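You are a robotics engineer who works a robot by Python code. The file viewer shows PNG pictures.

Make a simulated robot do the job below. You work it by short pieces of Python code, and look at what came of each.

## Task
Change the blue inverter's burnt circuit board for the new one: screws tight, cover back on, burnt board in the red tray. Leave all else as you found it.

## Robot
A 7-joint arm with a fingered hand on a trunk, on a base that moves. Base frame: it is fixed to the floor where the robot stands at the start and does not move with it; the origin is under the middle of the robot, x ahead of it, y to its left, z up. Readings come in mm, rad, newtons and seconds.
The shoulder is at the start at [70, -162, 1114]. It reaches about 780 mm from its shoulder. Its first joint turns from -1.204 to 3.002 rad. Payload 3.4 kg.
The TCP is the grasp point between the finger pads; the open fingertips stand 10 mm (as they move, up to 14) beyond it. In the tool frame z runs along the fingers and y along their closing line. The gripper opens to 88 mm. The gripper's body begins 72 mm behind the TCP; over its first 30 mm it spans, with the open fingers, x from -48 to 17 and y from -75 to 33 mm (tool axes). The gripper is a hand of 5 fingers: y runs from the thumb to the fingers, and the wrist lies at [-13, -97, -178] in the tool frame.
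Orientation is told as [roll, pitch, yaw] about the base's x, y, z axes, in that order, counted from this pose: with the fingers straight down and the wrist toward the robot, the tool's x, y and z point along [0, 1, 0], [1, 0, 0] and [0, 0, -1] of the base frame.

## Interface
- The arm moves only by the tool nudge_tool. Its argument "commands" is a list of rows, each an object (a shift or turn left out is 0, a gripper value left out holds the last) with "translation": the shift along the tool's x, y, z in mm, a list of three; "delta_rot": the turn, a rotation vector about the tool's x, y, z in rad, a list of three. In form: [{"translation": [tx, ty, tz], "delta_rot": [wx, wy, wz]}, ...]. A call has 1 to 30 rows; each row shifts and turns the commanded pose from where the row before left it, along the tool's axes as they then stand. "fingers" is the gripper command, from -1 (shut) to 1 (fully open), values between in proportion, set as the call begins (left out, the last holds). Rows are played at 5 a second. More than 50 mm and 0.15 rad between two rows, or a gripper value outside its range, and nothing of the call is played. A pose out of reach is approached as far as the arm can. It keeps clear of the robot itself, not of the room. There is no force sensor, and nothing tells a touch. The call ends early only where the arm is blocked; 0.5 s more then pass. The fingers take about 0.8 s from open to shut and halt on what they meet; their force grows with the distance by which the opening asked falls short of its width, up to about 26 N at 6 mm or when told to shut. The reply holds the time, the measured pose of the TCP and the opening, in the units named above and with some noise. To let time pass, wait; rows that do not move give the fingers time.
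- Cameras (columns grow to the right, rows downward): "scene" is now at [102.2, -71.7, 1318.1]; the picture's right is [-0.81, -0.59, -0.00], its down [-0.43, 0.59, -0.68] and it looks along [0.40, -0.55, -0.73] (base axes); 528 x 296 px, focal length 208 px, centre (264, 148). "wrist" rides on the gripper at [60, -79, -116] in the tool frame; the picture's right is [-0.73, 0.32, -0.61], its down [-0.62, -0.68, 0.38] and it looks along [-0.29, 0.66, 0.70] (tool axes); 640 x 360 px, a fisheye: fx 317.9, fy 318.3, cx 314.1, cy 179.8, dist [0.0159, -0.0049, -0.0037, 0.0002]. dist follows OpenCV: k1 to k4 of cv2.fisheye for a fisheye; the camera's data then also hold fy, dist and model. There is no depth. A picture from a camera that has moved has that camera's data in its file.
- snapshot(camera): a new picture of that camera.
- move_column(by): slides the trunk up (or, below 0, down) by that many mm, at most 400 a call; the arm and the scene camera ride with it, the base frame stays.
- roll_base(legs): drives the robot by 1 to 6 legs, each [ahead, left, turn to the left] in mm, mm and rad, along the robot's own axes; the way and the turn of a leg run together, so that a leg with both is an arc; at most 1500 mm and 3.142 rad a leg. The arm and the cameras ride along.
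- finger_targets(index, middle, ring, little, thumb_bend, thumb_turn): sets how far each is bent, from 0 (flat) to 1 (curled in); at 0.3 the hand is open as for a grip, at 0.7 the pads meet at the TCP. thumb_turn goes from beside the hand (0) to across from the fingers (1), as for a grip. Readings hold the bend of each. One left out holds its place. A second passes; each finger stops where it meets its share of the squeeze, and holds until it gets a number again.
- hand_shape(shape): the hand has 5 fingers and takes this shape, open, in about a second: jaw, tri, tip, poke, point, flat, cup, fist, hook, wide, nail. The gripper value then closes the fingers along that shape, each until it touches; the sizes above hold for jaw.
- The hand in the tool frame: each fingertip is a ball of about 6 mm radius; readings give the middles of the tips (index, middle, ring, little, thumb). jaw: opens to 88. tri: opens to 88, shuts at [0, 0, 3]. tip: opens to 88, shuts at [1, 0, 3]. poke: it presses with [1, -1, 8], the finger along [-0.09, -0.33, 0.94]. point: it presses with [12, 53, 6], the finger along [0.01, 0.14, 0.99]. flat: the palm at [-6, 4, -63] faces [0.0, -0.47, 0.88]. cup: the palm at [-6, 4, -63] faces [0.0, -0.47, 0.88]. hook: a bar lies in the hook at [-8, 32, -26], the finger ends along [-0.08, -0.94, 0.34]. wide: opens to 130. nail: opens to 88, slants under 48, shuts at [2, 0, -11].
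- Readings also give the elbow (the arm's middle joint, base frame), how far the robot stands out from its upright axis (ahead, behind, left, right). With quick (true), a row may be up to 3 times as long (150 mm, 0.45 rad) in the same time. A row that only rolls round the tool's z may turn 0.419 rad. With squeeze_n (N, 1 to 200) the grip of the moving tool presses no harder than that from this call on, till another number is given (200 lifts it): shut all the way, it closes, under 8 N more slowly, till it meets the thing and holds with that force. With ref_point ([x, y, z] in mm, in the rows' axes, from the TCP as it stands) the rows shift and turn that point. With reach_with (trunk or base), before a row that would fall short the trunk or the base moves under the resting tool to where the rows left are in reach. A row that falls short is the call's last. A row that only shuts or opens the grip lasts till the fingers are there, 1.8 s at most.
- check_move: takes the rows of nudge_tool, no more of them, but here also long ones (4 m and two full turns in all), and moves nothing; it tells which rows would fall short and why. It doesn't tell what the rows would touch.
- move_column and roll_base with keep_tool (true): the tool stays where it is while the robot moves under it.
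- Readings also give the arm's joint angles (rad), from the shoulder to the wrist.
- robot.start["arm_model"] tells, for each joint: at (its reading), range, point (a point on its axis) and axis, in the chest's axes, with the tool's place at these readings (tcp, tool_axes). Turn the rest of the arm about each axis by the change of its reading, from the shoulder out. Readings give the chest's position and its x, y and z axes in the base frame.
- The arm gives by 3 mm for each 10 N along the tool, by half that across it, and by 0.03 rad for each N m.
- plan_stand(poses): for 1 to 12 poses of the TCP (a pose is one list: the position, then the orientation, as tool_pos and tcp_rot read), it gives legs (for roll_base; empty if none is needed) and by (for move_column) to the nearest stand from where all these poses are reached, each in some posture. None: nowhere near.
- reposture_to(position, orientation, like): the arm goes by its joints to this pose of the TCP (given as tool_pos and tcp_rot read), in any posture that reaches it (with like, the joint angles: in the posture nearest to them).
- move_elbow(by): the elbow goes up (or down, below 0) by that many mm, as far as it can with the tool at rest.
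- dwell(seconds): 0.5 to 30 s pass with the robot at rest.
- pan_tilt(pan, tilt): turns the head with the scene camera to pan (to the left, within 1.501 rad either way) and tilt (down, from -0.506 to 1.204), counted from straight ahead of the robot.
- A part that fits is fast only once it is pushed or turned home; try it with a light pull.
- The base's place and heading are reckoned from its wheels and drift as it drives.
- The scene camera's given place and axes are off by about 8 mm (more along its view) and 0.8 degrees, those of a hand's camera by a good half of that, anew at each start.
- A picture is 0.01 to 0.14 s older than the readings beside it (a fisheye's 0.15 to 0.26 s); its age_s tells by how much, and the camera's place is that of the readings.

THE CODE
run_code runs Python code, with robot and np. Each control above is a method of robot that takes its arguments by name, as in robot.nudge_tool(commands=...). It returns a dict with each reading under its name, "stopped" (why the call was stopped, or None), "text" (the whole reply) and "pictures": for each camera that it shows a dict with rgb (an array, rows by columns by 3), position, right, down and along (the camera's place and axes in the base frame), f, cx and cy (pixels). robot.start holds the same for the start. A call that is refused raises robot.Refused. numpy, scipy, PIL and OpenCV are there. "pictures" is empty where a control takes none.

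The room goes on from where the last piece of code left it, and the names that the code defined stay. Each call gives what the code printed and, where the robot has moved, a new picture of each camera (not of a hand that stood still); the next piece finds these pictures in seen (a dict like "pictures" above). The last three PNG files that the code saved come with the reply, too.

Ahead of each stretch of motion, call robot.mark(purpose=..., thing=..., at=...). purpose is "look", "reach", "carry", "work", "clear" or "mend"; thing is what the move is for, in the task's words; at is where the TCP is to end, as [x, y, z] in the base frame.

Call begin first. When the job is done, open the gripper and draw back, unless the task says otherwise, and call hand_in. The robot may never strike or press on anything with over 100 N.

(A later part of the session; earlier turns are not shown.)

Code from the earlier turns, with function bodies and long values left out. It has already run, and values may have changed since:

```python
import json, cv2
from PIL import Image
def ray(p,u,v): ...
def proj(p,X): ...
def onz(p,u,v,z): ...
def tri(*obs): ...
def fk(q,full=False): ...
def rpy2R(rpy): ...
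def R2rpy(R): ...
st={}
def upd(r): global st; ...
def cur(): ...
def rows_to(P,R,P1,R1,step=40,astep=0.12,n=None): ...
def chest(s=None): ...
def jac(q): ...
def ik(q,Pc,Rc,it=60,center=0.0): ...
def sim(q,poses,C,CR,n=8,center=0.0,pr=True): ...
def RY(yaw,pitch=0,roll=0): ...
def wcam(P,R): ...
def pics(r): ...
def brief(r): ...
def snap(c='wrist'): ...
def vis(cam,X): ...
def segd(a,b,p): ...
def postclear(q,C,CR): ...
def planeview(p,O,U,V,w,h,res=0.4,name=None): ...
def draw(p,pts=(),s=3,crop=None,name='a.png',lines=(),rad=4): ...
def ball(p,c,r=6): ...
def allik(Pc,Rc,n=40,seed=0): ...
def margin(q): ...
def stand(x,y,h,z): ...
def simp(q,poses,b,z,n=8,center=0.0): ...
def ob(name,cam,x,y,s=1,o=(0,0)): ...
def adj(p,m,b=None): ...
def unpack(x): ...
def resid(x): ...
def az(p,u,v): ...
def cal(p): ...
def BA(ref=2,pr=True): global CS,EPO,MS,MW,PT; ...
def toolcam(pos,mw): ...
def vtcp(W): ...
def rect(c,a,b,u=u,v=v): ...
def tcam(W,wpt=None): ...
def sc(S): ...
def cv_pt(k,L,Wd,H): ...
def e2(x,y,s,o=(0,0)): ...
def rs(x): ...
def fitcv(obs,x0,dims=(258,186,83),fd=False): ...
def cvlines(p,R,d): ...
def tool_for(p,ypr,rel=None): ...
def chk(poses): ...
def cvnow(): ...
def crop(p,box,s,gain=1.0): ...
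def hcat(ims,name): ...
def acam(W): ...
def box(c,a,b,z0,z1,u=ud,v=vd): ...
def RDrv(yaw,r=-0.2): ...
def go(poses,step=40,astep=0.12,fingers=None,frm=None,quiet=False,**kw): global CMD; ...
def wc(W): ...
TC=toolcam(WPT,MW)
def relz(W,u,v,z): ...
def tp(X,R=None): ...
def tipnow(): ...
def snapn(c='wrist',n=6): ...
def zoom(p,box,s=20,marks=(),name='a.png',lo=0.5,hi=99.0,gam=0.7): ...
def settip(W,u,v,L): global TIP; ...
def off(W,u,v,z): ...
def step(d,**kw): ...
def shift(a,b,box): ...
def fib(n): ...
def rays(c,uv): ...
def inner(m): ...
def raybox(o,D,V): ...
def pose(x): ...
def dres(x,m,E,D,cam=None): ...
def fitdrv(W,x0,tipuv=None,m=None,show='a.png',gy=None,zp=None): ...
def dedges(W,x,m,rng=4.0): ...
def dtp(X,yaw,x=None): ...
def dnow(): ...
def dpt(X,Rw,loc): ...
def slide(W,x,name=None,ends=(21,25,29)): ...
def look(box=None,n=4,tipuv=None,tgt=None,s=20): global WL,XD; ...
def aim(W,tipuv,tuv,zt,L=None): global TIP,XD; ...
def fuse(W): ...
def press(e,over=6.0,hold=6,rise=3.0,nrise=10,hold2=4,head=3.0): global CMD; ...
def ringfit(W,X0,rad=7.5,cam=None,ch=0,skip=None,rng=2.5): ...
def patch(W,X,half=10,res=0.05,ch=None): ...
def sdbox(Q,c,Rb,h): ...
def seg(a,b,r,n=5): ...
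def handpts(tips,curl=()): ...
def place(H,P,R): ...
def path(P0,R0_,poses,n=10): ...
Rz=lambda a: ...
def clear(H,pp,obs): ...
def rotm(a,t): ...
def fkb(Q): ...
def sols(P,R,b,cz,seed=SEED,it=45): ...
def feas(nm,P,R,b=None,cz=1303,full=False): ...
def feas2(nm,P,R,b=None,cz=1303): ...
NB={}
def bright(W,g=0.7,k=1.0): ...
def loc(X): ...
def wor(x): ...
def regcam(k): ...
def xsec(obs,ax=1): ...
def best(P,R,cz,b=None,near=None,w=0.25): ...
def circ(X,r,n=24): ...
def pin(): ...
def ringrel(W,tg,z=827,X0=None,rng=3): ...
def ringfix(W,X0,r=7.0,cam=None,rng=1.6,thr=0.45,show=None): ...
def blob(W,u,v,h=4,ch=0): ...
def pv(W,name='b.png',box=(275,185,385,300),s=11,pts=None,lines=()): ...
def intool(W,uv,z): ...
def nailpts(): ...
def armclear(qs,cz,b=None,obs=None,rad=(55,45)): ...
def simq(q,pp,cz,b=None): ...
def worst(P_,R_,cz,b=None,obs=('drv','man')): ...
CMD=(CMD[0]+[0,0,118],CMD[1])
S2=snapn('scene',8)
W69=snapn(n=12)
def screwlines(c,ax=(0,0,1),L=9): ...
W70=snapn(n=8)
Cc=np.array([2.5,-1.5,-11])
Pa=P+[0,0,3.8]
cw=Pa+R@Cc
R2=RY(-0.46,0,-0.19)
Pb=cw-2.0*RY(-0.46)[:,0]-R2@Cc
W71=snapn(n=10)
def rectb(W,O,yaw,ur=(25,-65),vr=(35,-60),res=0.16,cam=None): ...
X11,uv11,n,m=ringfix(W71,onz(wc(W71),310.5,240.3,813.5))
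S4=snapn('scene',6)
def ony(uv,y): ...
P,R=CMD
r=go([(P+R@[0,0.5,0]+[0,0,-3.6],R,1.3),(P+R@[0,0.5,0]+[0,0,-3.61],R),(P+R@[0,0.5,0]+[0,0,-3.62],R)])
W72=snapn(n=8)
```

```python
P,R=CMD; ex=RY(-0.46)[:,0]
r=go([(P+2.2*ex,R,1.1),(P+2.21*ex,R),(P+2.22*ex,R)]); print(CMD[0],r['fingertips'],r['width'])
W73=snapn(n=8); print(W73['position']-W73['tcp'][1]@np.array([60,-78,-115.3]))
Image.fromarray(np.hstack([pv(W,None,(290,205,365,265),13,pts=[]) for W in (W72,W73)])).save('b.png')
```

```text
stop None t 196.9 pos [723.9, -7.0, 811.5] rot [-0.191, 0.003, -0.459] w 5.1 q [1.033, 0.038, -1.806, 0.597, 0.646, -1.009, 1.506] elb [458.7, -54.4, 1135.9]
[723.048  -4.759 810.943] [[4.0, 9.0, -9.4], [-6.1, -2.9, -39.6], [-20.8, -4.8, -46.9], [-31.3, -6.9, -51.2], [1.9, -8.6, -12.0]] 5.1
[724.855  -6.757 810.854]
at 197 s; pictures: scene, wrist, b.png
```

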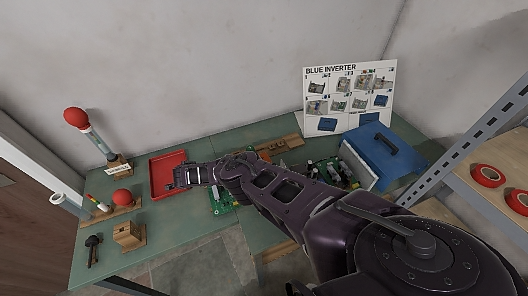

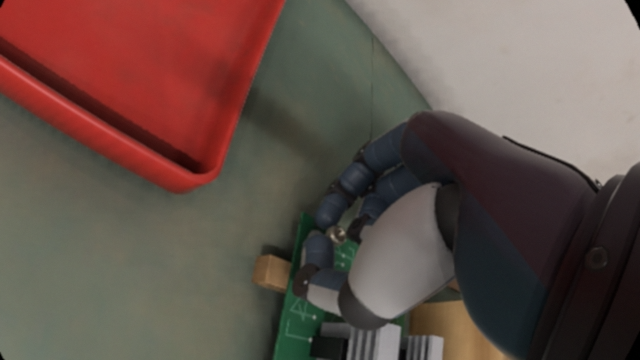

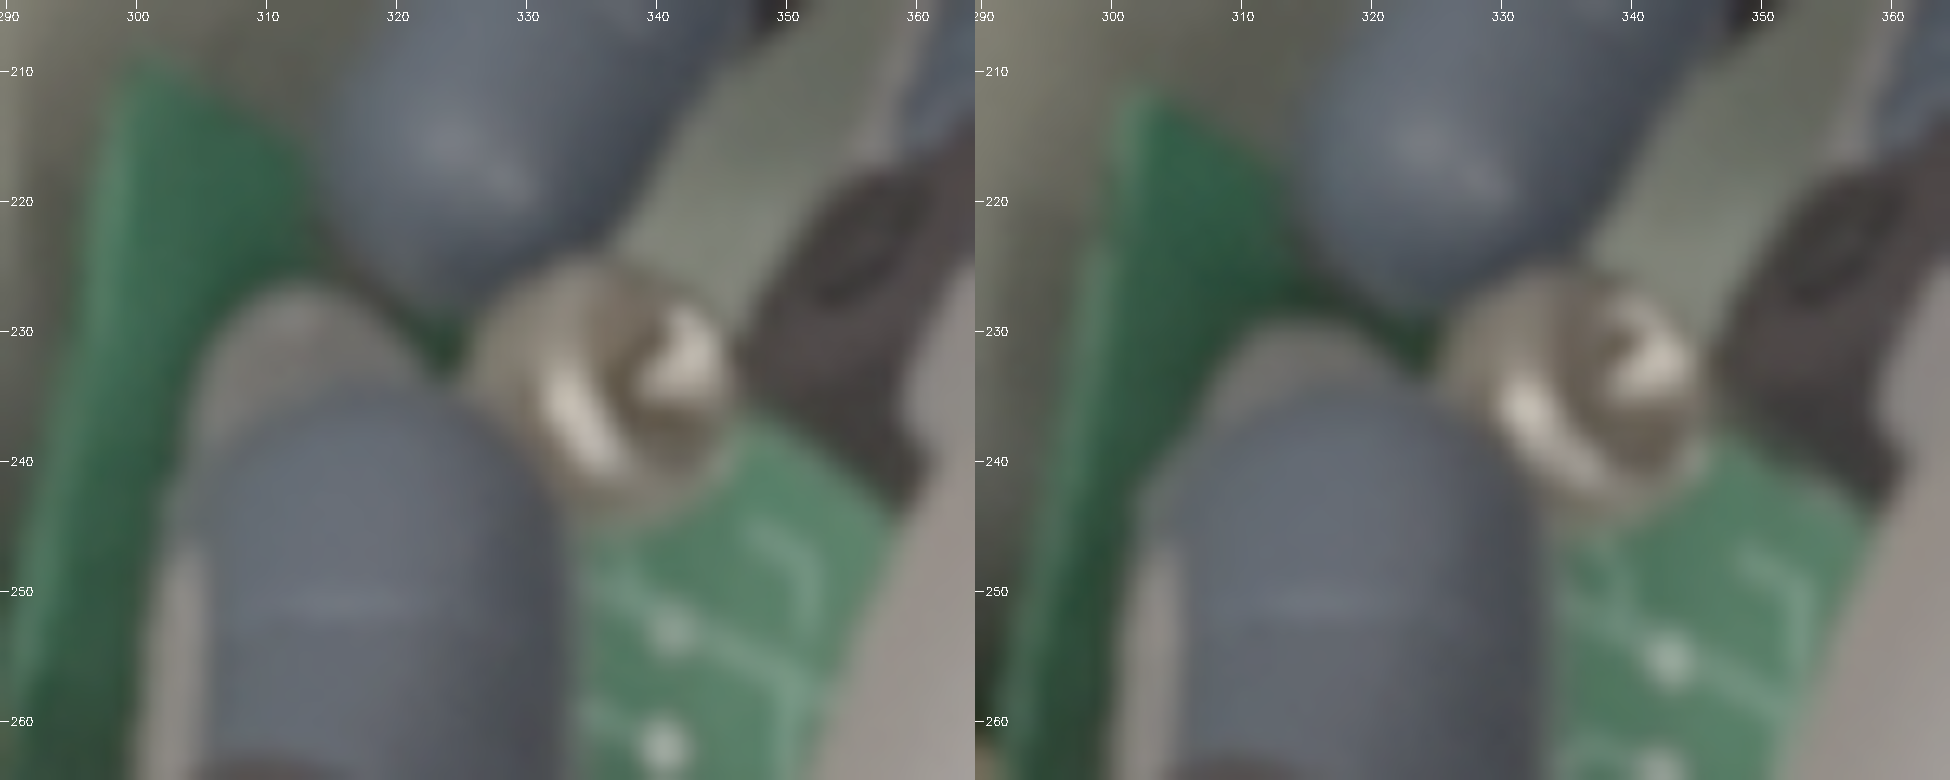

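```python
P,R=CMD; ey=RY(-0.46)[:,1]
r=go([(P-5.6*ex-0.5*ey,R,0.95),(P-5.61*ex-0.5*ey,R),(P-5.62*ex-0.5*ey,R)]); print(CMD[0],r['fingertips'],r['width'])
W74=snapn(n=8); print(W74['position']-W74['tcp'][1]@np.array([60,-78,-115.3]))
Image.fromarray(np.hstack([pv(W,None,(285,205,365,268),12,pts=[]) for W in (W73,W74)])).save('b.png')
```

```text
stop None t 199.2 pos [721.2, -10.2, 809.3] rot [-0.192, 0.001, -0.458] w 5.1 q [1.033, 0.065, -1.81, 0.648, 0.632, -1.025, 1.529] elb [457.7, -65.5, 1133.1]
[720.105  -9.573 810.943] [[4.0, 9.0, -9.4], [-6.1, -2.9, -39.6], [-20.8, -4.8, -46.9], [-31.3, -6.9, -51.2], [1.9, -8.6, -12.0]] 5.1
[720.4    -9.605 810.19 ]
at 199 s; pictures: scene, wrist, b.png
```

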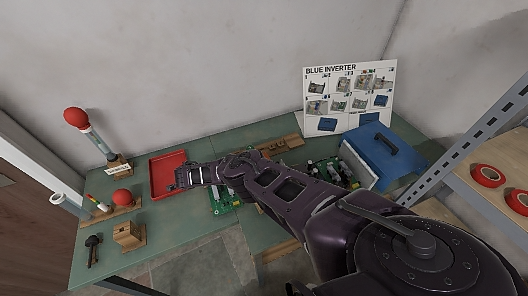

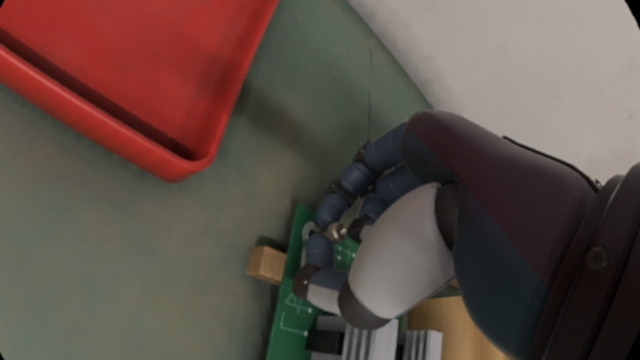

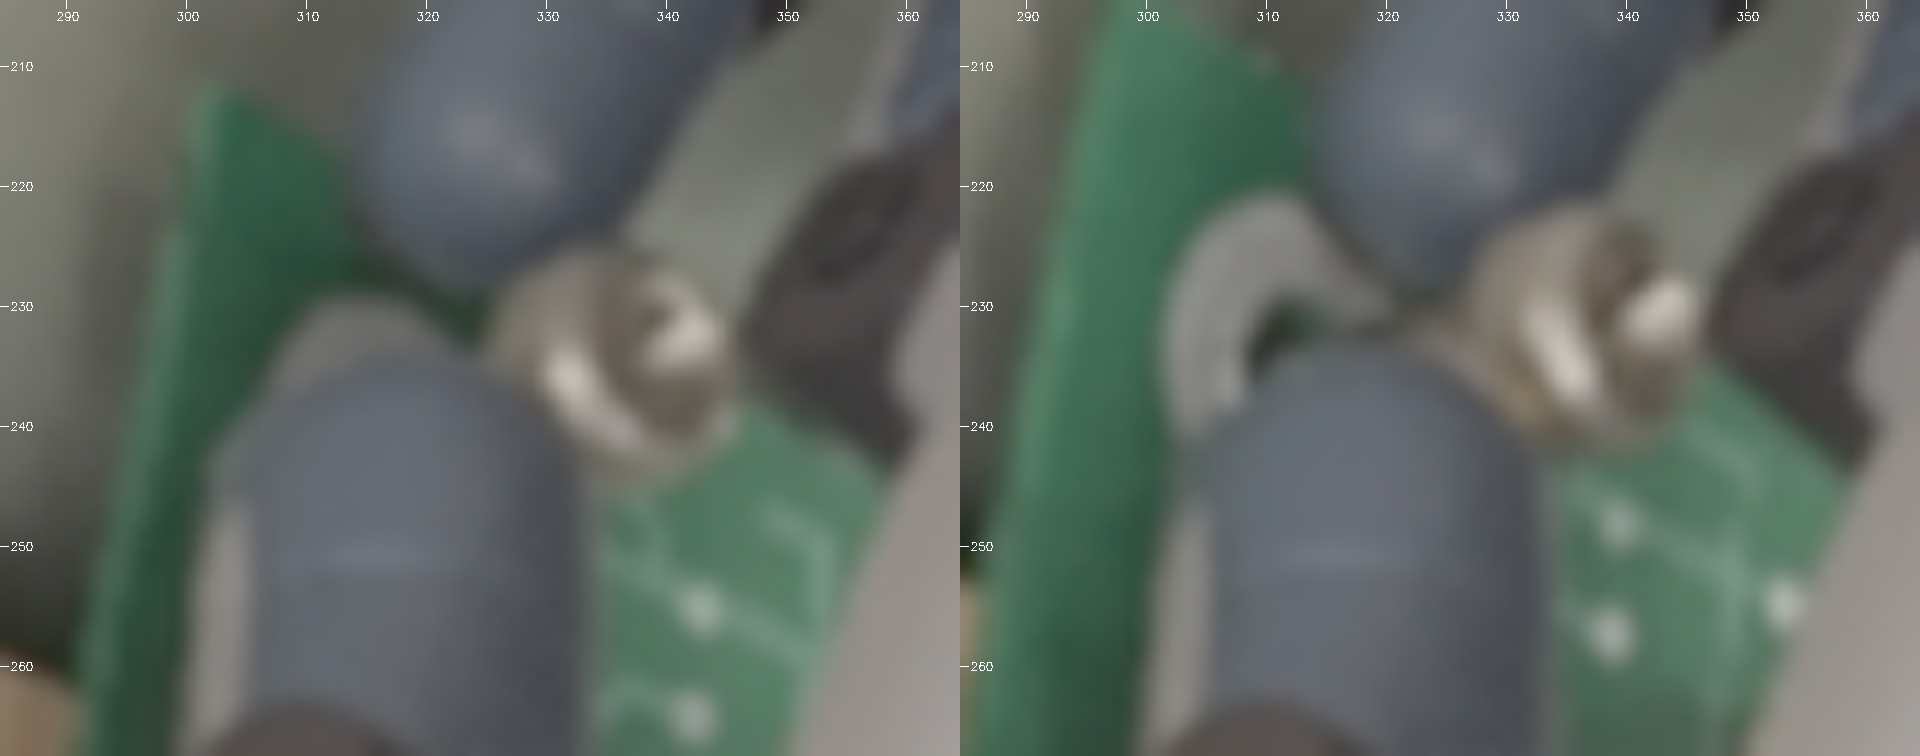

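```python
W74=snapn(n=14)
X12,uv12,n,m=ringfix(W74,onz(wc(W74),311.7,235.5,813.3)); HO=intool(W74,uv12,812.6); print(X12,uv12,n,[intool(W74,uv12,z) for z in (812,813)])
up=W74['tcp'][1].T@np.array([0,0,1.]); exT=W74['tcp'][1].T@ex; eyT=W74['tcp'][1].T@ey
def screwlines(tip,ax,L=12,r=2.5):
    ax=np.array(ax,float); ax/=np.linalg.norm(ax); a=np.cross([0,1,0],ax); a/=np.linalg.norm(a); b=np.cross(ax,a); t=np.linspace(0,2*np.pi,25); c=np.array(tip,float)
    cc=lambda h,r: c+ax*h+r*(np.outer(np.cos(t),a)+np.outer(np.sin(t),b))
    s_=np.cross(ax,c-TC['position']); s_/=np.linalg.norm(s_)
    return [cc(L,4.75),cc(L+2.2,4.75),cc(L+3.7,3.2),cc(0,r),[c+r*s_,c+r*s_+ax*L],[c-r*s_,c-r*s_+ax*L]]
base=dict(TC,rgb=zoom(W74,(0,0,640,360),1,(),None,gam=0.6,hi=99.8))
a=draw(base,[],17,(297,212,352,255),None)
ims=[a]
for L,dx,dy,hx,hy in [(12,-3.3,0,-1.5,0.3),(10,-3.8,0.5,-2.8,2.0),(12,-2.5,-1.5,-1.5,0.3)]:
    tip=HO+dx*exT+dy*eyT; top=HO+hx*exT+hy*eyT+up*(L+3.7)
    ims.append(draw(base,[HO],17,(297,212,352,255),None,screwlines(tip,top-tip,L)))
Image.fromarray(np.vstack([np.hstack(ims[:2]),np.hstack(ims[2:])])).save('a.png')
```

```text
[722.104  -6.611 813.3  ] [312.413 236.316] 28 [array([ 2.673,  0.289, -3.27 ]), array([ 3.262, -0.498, -4.403])]
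at 199 s; pictures: a.png
```

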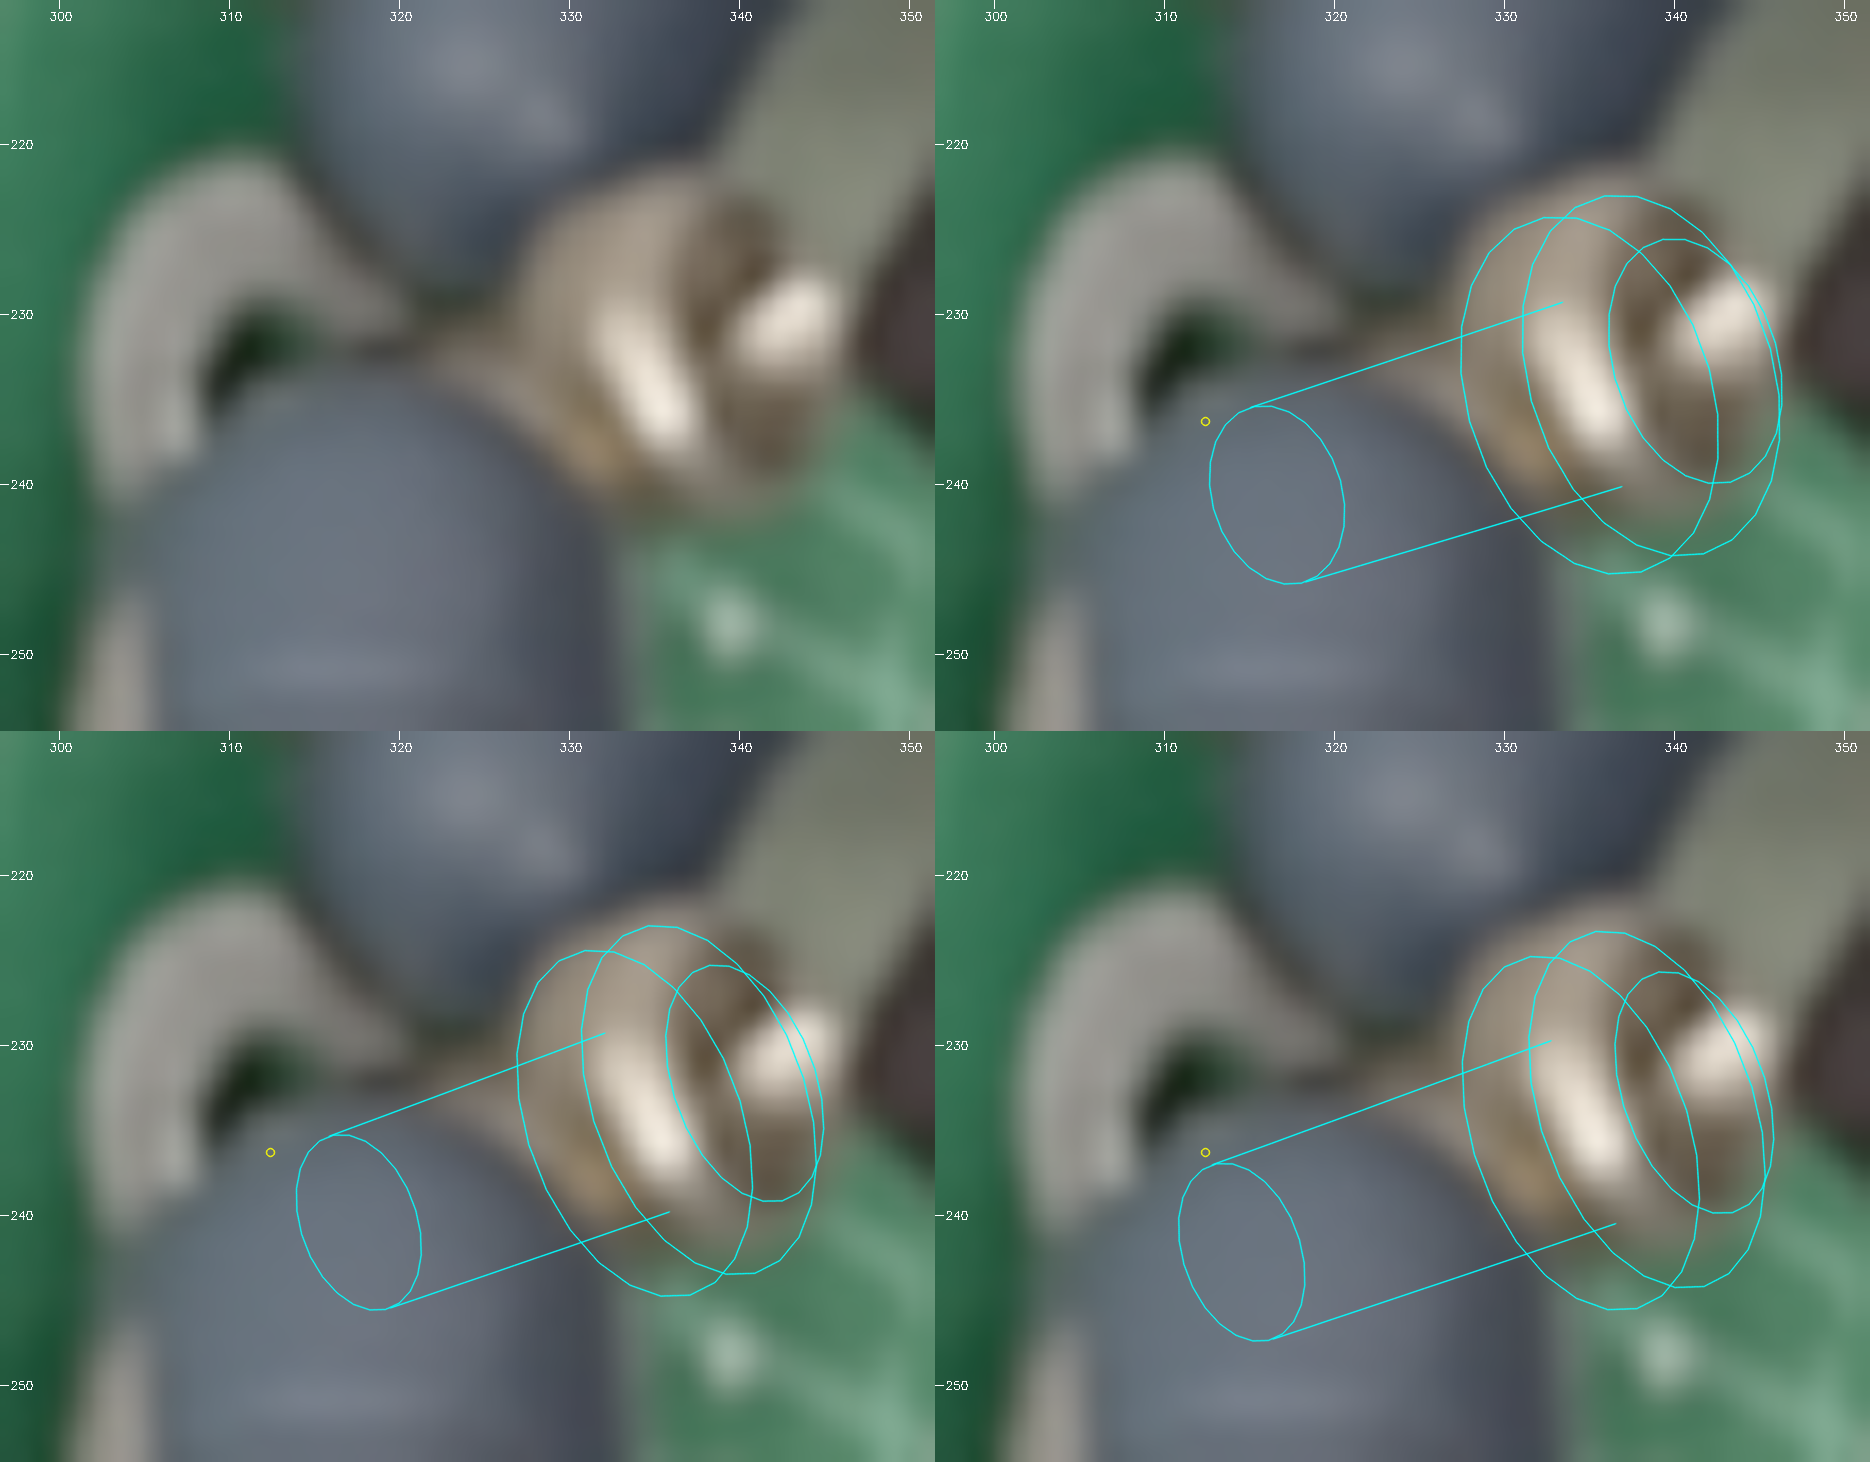

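```python
P,R=CMD; P2=P-2.0*ex+0.8*ey
r=go([(P2,R,1.0),(P2+[0,0,.01],R)]); print(CMD[0],r['fingertips'],r['width'])
W75=snapn(n=6)
r=upd(robot.nudge_tool(commands=[{},{},{},{}],fingers=-1,squeeze_n=1.5)); brief(r); print(r['fingertips'],r['width'])
W76=snapn(n=10)
Image.fromarray(np.hstack([pv(W,None,(285,205,365,268),12,pts=[]) for W in (W75,W76)])).save('b.png')
```

```text
stop None t 200.1 pos [720.8, -13.9, 810.4] rot [-0.191, 0.002, -0.459] w 5.1 q [1.037, 0.08, -1.812, 0.674, 0.627, -1.033, 1.538] elb [462.7, -67.5, 1134.6]
[719.934 -11.721 810.953] [[4.0, 9.0, -9.4], [-6.1, -2.9, -39.6], [-20.8, -4.8, -46.9], [-31.3, -6.9, -51.2], [1.9, -8.6, -12.0]] 5.1
stop None t 201.3 pos [720.8, -14.0, 810.4] rot [-0.191, 0.002, -0.459] w 0.1 q [1.037, 0.08, -1.81, 0.672, 0.627, -1.033, 1.538] elb [462.7, -67.5, 1134.6]
[[3.6, 3.8, -9.9], [-6.6, -2.6, -41.8], [-20.8, -5.9, -48.6], [-30.8, -6.8, -53.0], [2.4, -5.7, -12.5]] 0.1
at 202 s; pictures: scene, wrist, b.png
```

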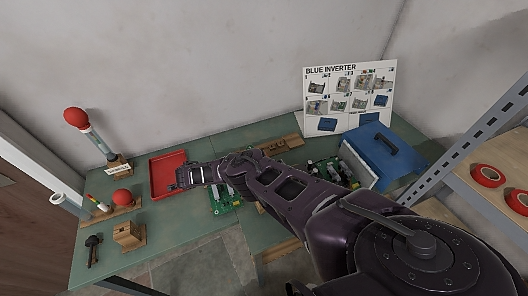

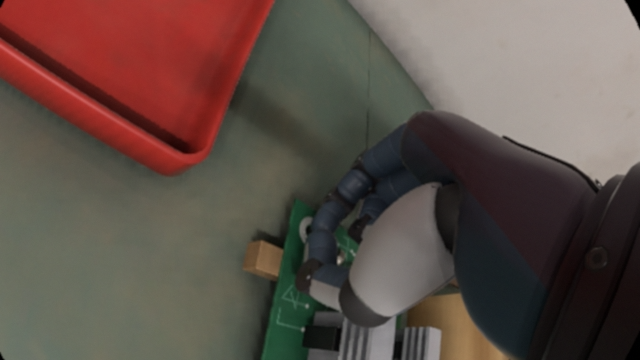

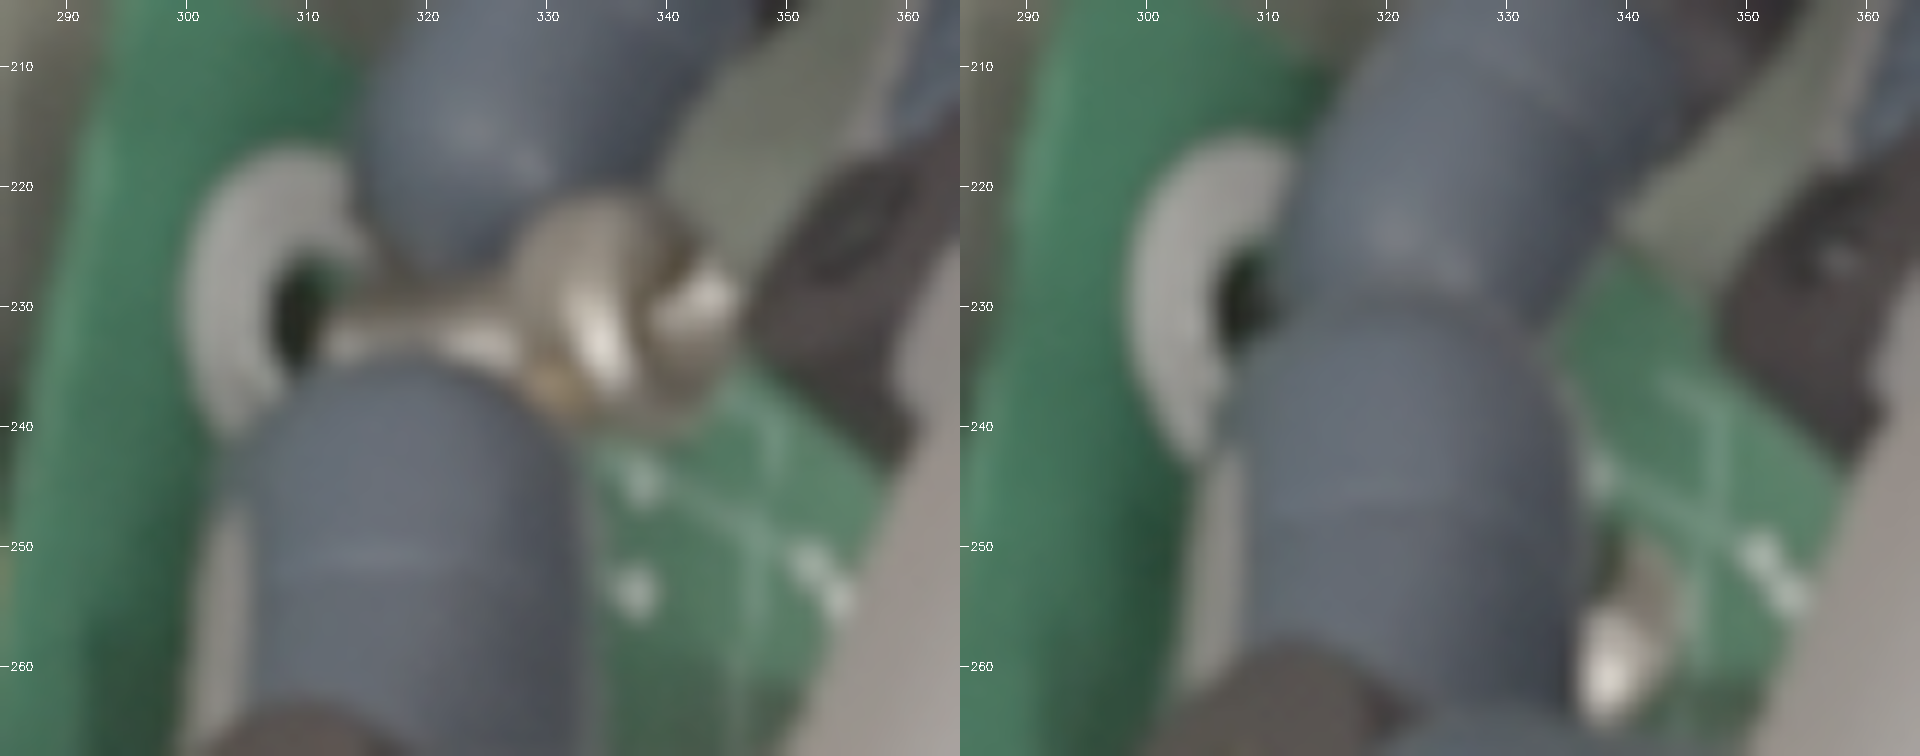

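```python
robot.mark(purpose="mend", thing="back-left screw lying on the new board", at=[720,-20,826])
P,R=CMD
r=go([(P+[0,0,8],R,4),(P+[0,0,20]-3*ex,RY(-0.5,0,-0.15),7),(P+[0,0,20.01]-3*ex,RY(-0.5,0,-0.15))])
r=upd(robot.nudge_tool(commands=[{},{},{}],fingers=18/44-1,squeeze_n=20)); print(r['fingertips'],r['width'])
W77=snapn(n=10)
X13,uv13,n,m=ringfix(W77,X12,rng=2.5); print(X13,uv13,n)
Image.fromarray(np.hstack([pv(W77,None,(265,205,365,290),11,pts=[]),cv2.resize(rectb(W77,X13,-0.178,ur=(25,-45),vr=(20,-45),res=0.075),(866,935))])).save('b.png')
```

```text
stop None t 202.6 pos [718.6, -14.8, 830.9] rot [-0.147, 0.003, -0.496] w 0.1 q [1.101, 0.171, -1.841, 0.874, 0.649, -1.108, 1.646] elb [468.9, -97.0, 1150.7]
[[2.5, 14.3, -11.1], [-8.5, -3.4, -40.5], [-20.9, -5.7, -47.0], [-30.7, -6.8, -52.4], [1.9, -16.0, -11.4]] 18.4
[724.278  -7.099 813.3  ] [276.112 235.103] 60
at 204 s; pictures: scene, wrist, b.png
```

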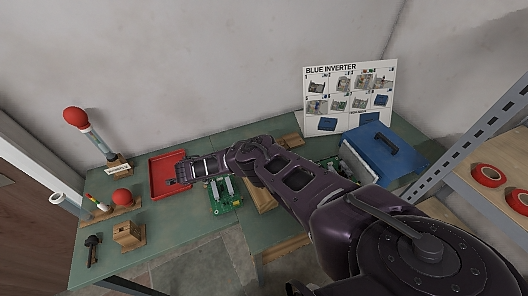

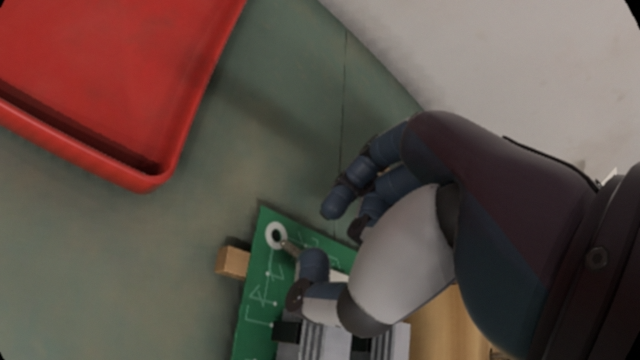

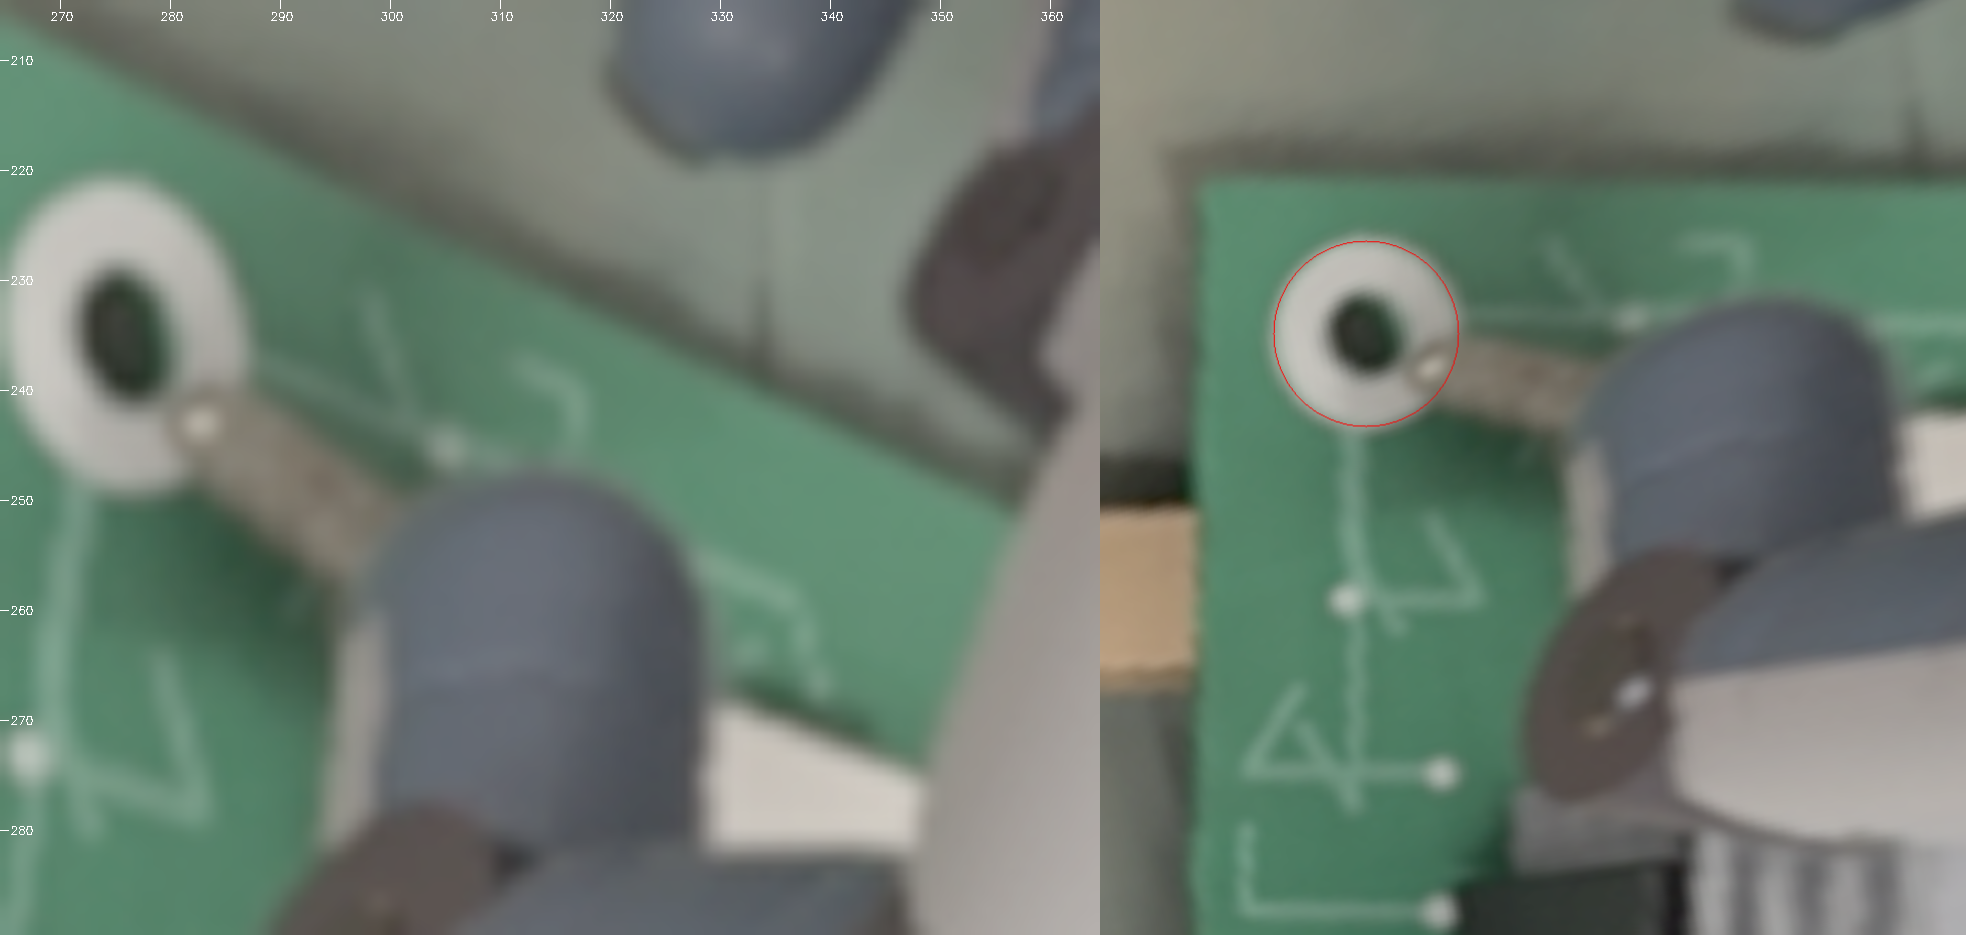

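```python
def screwl(cam,tip,ax,L=12,r=2.5):
    ax=np.array(ax,float); ax/=np.linalg.norm(ax); a=np.cross([0.3,0.9,0.2],ax); a/=np.linalg.norm(a); b=np.cross(ax,a); t=np.linspace(0,2*np.pi,25); c=np.array(tip,float)
    cc=lambda h,r: c+ax*h+r*(np.outer(np.cos(t),a)+np.outer(np.sin(t),b))
    s_=np.cross(ax,c-cam['position']); s_/=np.linalg.norm(s_)
    return [cc(L,4.75),cc(L+2.2,4.75),cc(L+3.7,3.2),cc(0,1.5),[c+1.5*s_,c+r*s_+2*ax,c+r*s_+ax*L],[c-1.5*s_,c-r*s_+2*ax,c-r*s_+ax*L]]
def regW(W,X0,Xref):
    cam=dict(wc(W)); X=ringfix(W,X0,rng=2.0)[0]; cam['position']=cam['position']+(Xref-X); cam['rgb']=bright(W,0.55)['rgb']; return cam
H0=X13.copy(); c77=regW(W77,X13,H0); c76=regW(W76,onz(wc(W76),309.5,231,813.3),H0); c75=regW(W75,onz(wc(W75),310.5,231,813.3),H0)
tipw=onz(c77,281.2,242.2,813.3+2.2); mid=onz(c77,297.5,253.2,813.3+4.2); dv=mid-tipw; print(tipw-H0,mid-H0,np.linalg.norm(dv),np.arctan2(dv[1],dv[0]))
hd=onz(c76,337.5,257.5,813.3+5.0); print('head',hd-H0,np.linalg.norm(hd-tipw),np.arctan2(*(hd-tipw)[1::-1]))
ims=[]
for L in (12,14):
    ims.append(np.hstack([draw(c77,[],14,(268,225,328,275),None,screwl(c77,tipw,dv,L)),draw(c76,[],14,(298,222,358,272),None,screwl(c76,tipw,dv,L))]))
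Image.fromarray(np.vstack(ims)).save('a.png')
t75=onz(c75,313.2,233.5,813.3); print('foot',t75-H0)
Image.fromarray(np.hstack([draw(c75,[],16,(298,212,353,250),None,screwl(c75,t75,(0,0,1),L)) for L in (12,14)])).save('b.png')
```

```text
[-3.683 -1.551  2.2  ] [ -8.297 -10.508   4.2  ] 10.27263331136469 -2.046416743834706
head [-10.448 -13.866   5.   ] 14.327449670385588 -2.073124656834386
foot [-0.302 -1.439  0.   ]
at 204 s; pictures: a.png, b.png
```

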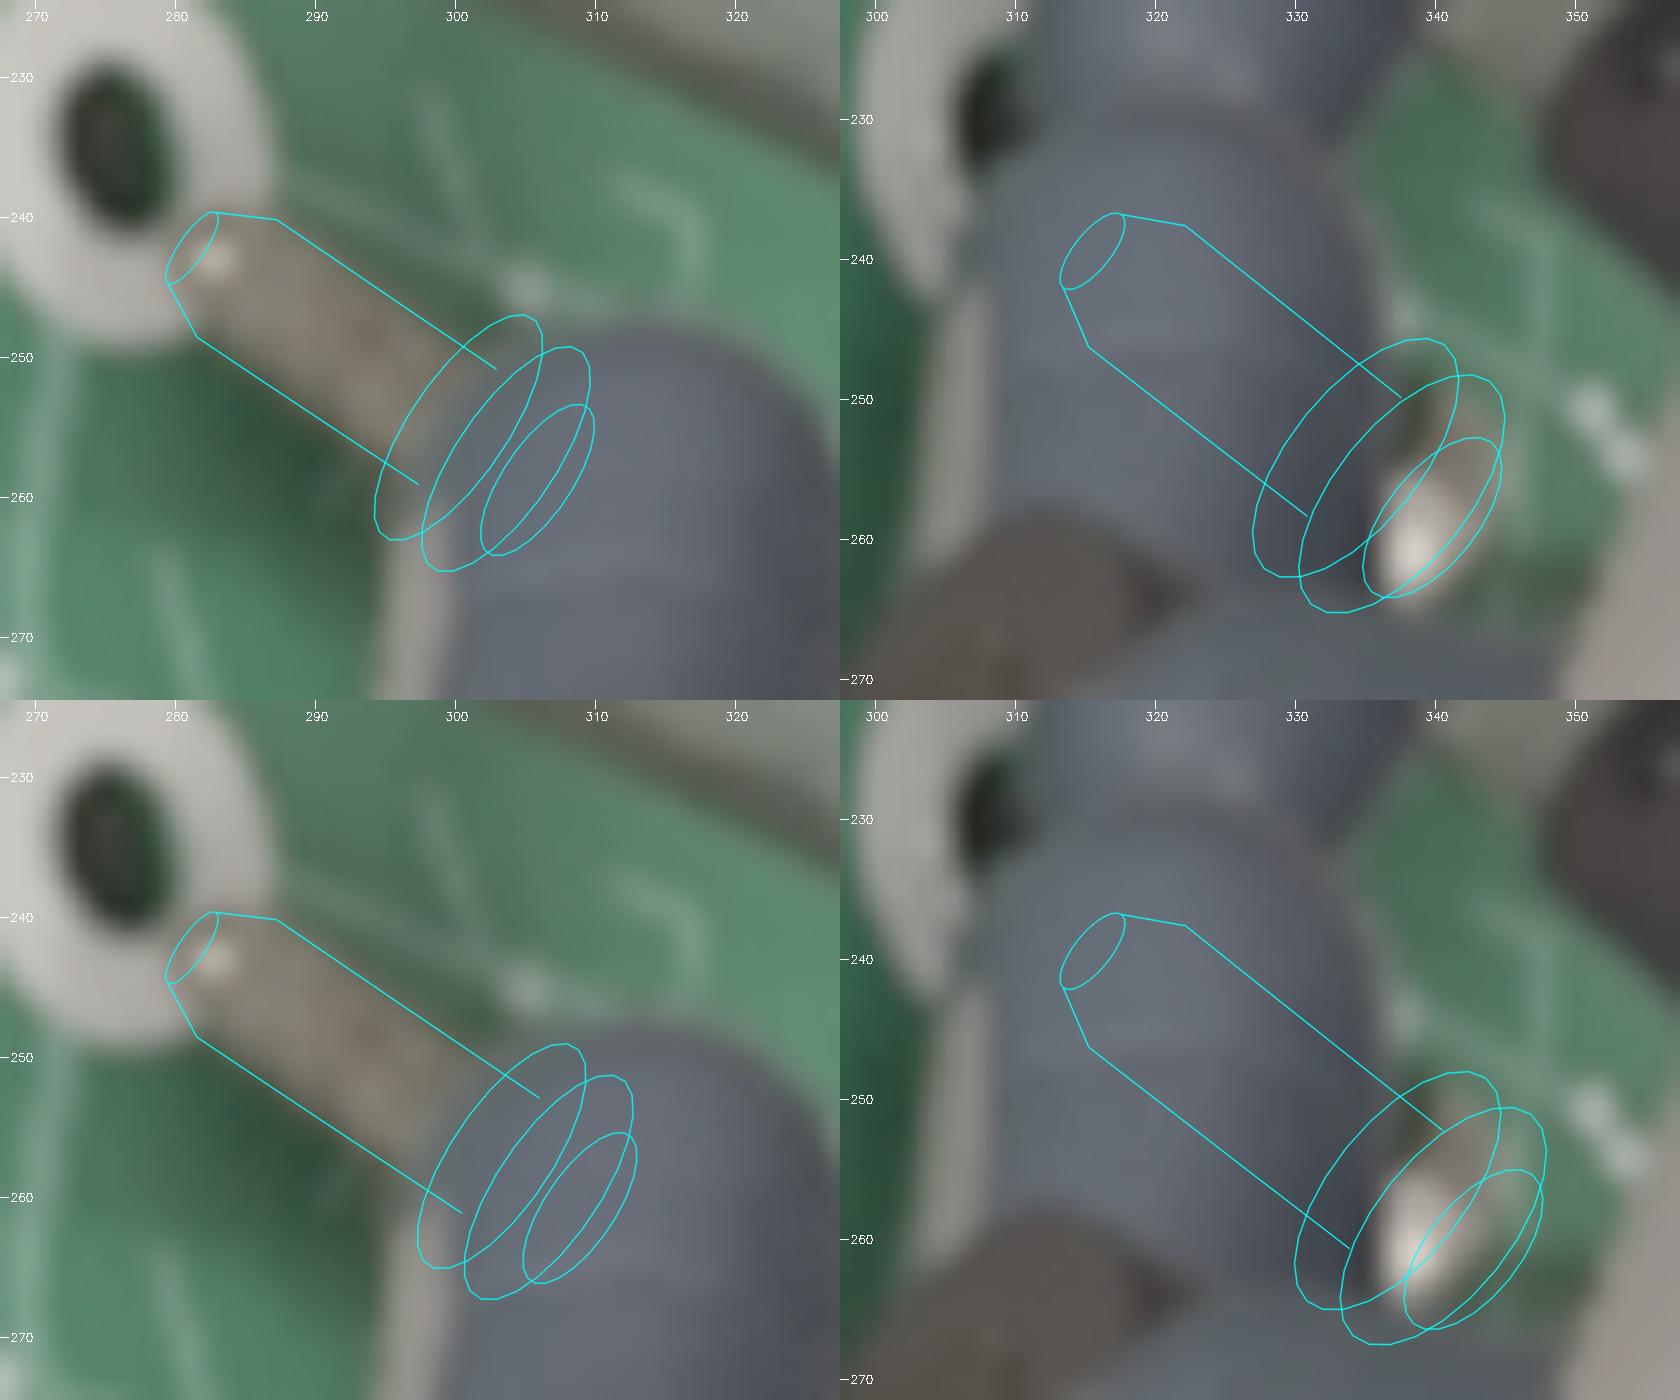

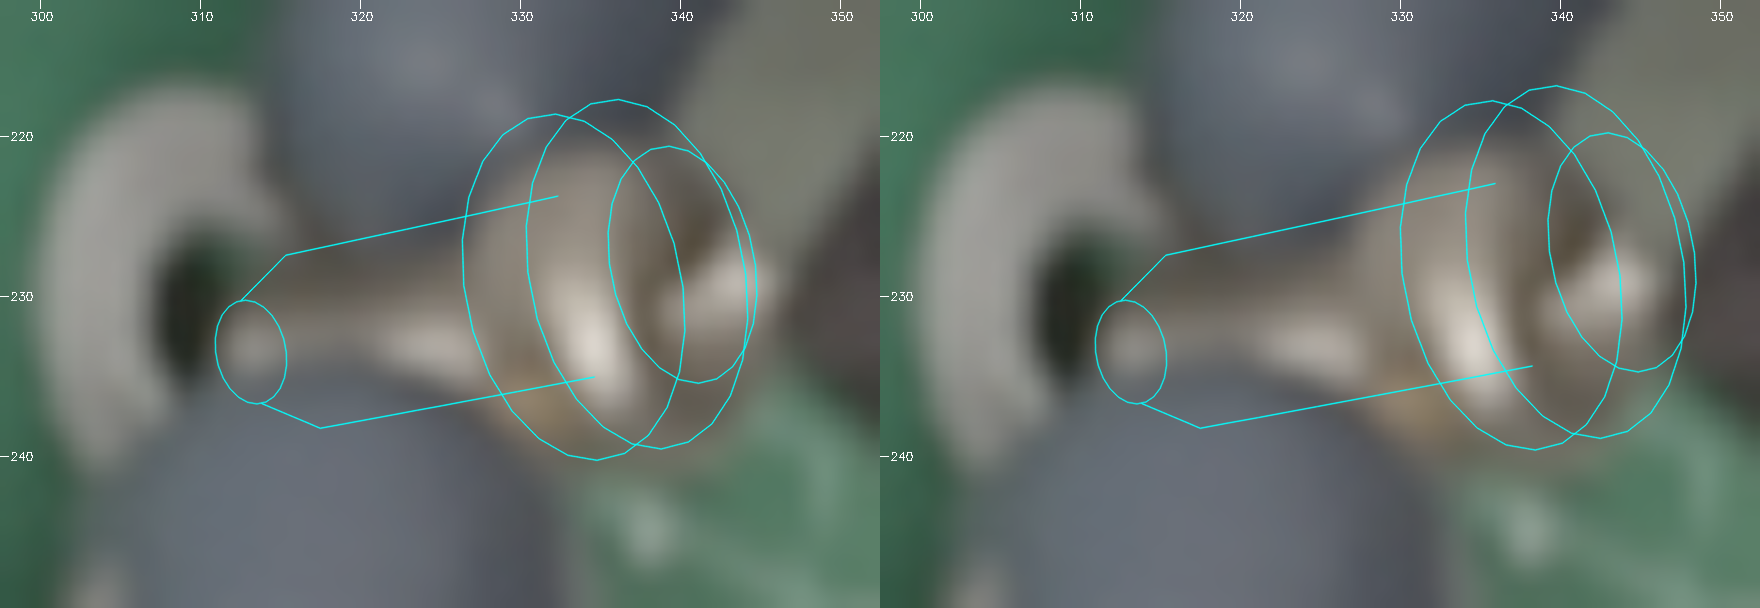

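```python
dirs=dv/np.linalg.norm(dv); HD=tipw+13.7*dirs; print('head',HD)
YN=-0.178
def boardobs(Hbl,yaw,z=None):
    Rb=Rz(yaw); o=np.array(Hbl,float); f=lambda u,v,h:o+Rb@[u,v,h]
    return {'Lfin':(f(-68,-14,26),Rb,np.array([34,9,8.5])),'Lstem':(f(-68,-14,9),Rb,np.array([34,3.5,9])),'Ltr':(f(-68,-8,8),Rb,np.array([24,3.5,8])),
            'Rfin':(f(-68,-65,26),Rb,np.array([34,9,8.5])),'Rstem':(f(-68,-65,9),Rb,np.array([34,3.5,9])),'conn':(f(-12.5,-40,3),Rb,np.array([5.5,12,3])),
            'yel':(f(-135,-66,5),Rb,np.array([6,10,5])),'cap':(f(-119,-38,5),Rb,np.array([4,10,5]))}
def nailpts(s=28):
    h=s/2; H=seg((2.5,h,-11),(4,h+12,-23),6.3)+seg((4,h+12,-23),(7,h/2+29,-42),8)+seg((7,h/2+29,-42),(8,22,-62),10)
    H+=seg((2,-h,-11.7),(2,-h-19,-17),6.8)+seg((2,-h-19,-18),(0,-h/2-30,-42),9.5)+seg((0,-h/2-30,-42),(0,-30,-80),13)
    for xx,dz in ((-8,0),(-22,-4),(-35,-11)): H+=seg((xx,22,-58+dz),(xx,30,-22+dz),9)+seg((xx,30,-22+dz),(xx,6,-19+dz),7)+seg((xx,6,-19+dz),(xx,-4,-42+dz),7)
    for xx in (-36,-15,6): H+=seg((xx,20,-62),(xx,-65,-108),12,8)
    H+=[(60,-79,-116,14),(64,-88,-126,14),(-13,-97,-178,45),(-13,-80,-140,35)]
    return np.array(H)
PCN=np.array([2.3,-0.5,-11.3]); nb=boardobs(H0,YN)
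for yw,rl in [(-0.72,-0.15),(-0.8,-0.12),(-0.66,-0.25)]:
    Rg=RY(yw,0,rl); Pg=np.r_[HD[:2],813.3+6.3]-Rg@PCN; print(yw,rl,Pg); clear(nailpts(28),[(Pg,Rg)],{k:nb[k] for k in ('Lfin','Lstem','Ltr','conn')}); print('  ',best(Pg,Rg,1299,near=np.array(st['joint angles']))[0])
```

```text
head [714.442 -20.596 818.167]
-0.72 -0.15 [712.205 -23.905 808.771]
   Lfin -1.9 at step 0 pt [  0. -37. -42.  13.]
   Lstem 3.3 at step 0 pt [  2. -33. -18.  10.]
   Ltr 2.0 at step 0 pt [  2. -33. -18.  10.]
   conn 2.7 at step 0 pt [ -8.   6. -19.   7.]
   [ 1.089  0.017 -2.051  0.573  0.914 -1.053  1.759]
-0.8 -0.12 [712.182 -23.488 808.657]
   Lfin -0.4 at step 0 pt [  0. -37. -42.  13.]
   Lstem 5.2 at step 0 pt [  2. -24. -14.   7.]
   Ltr 4.3 at step 0 pt [  2. -33. -18.  10.]
   conn 2.3 at step 0 pt [ -8.   6. -19.   7.]
   [ 1.081 -0.001 -2.043  0.532  0.937 -1.065  1.808]
-0.66 -0.25 [711.756 -24.871 809.22 ]
   Lfin -1.9 at step 0 pt [  2. -34. -24.  10.]
   Lstem 2.3 at step 0 pt [  2. -33. -18.  10.]
   Ltr 0.8 at step 0 pt [  2. -33. -18.  10.]
   conn 3.8 at step 0 pt [ -8.   6. -19.   7.]
   [ 1.02  -0.068 -1.869  0.366  0.788 -1.073  1.529]
at 204 s; pictures: none, as the robot has not moved
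```

```python
W=snapn('wrist',6); S=snapn('scene',4)
Image.fromarray(cv2.resize(bright(W,0.6)['rgb'],None,fx=2,fy=2,interpolation=cv2.INTER_CUBIC)).save('a.png')
pv(W,'b.png',box=(255,165,395,300),s=9)
Image.fromarray(cv2.resize(S['rgb'],None,fx=3,fy=3,interpolation=cv2.INTER_CUBIC)).save('c.png')
brief(st); print(st.keys()); print(st['fingertips'],CMD)
print(HD,H0,tipw,PCN)
```

```text
stop None t 204.0 pos [718.6, -14.7, 830.5] rot [-0.149, 0.003, -0.496] w 18.4 q [1.101, 0.169, -1.84, 0.871, 0.651, -1.108, 1.644] elb [467.2, -93.8, 1149.5]
dict_keys(['stopped', 'text', 'time_s', 'tool_pos', 'tcp_rot', 'width', 'shape', 'bend', 'fingertips', 'joint angles', 'elbow', "joints allow a turn about the tool's z of", 'trunk travel left (down, up)', 'robot x, y, heading', 'stands out', 'chest position', 'chest axes', 'head pan, tilt', 'pictures'])
[[2.5, 14.3, -11.1], [-8.5, -3.4, -40.5], [-20.9, -5.7, -47.0], [-30.7, -6.8, -52.4], [1.9, -16.0, -11.4]] (array([718.602, -14.409, 830.963]), array([[ 0.474,  0.878, -0.072],
       [ 0.868, -0.479, -0.131],
       [-0.149,  0.   , -0.989]]))
[714.442 -20.596 818.167] [724.278  -7.099 813.3  ] [720.595  -8.649 815.5  ] [  2.3  -0.5 -11.3]
at 204 s; pictures: a.png, b.png, c.png
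```

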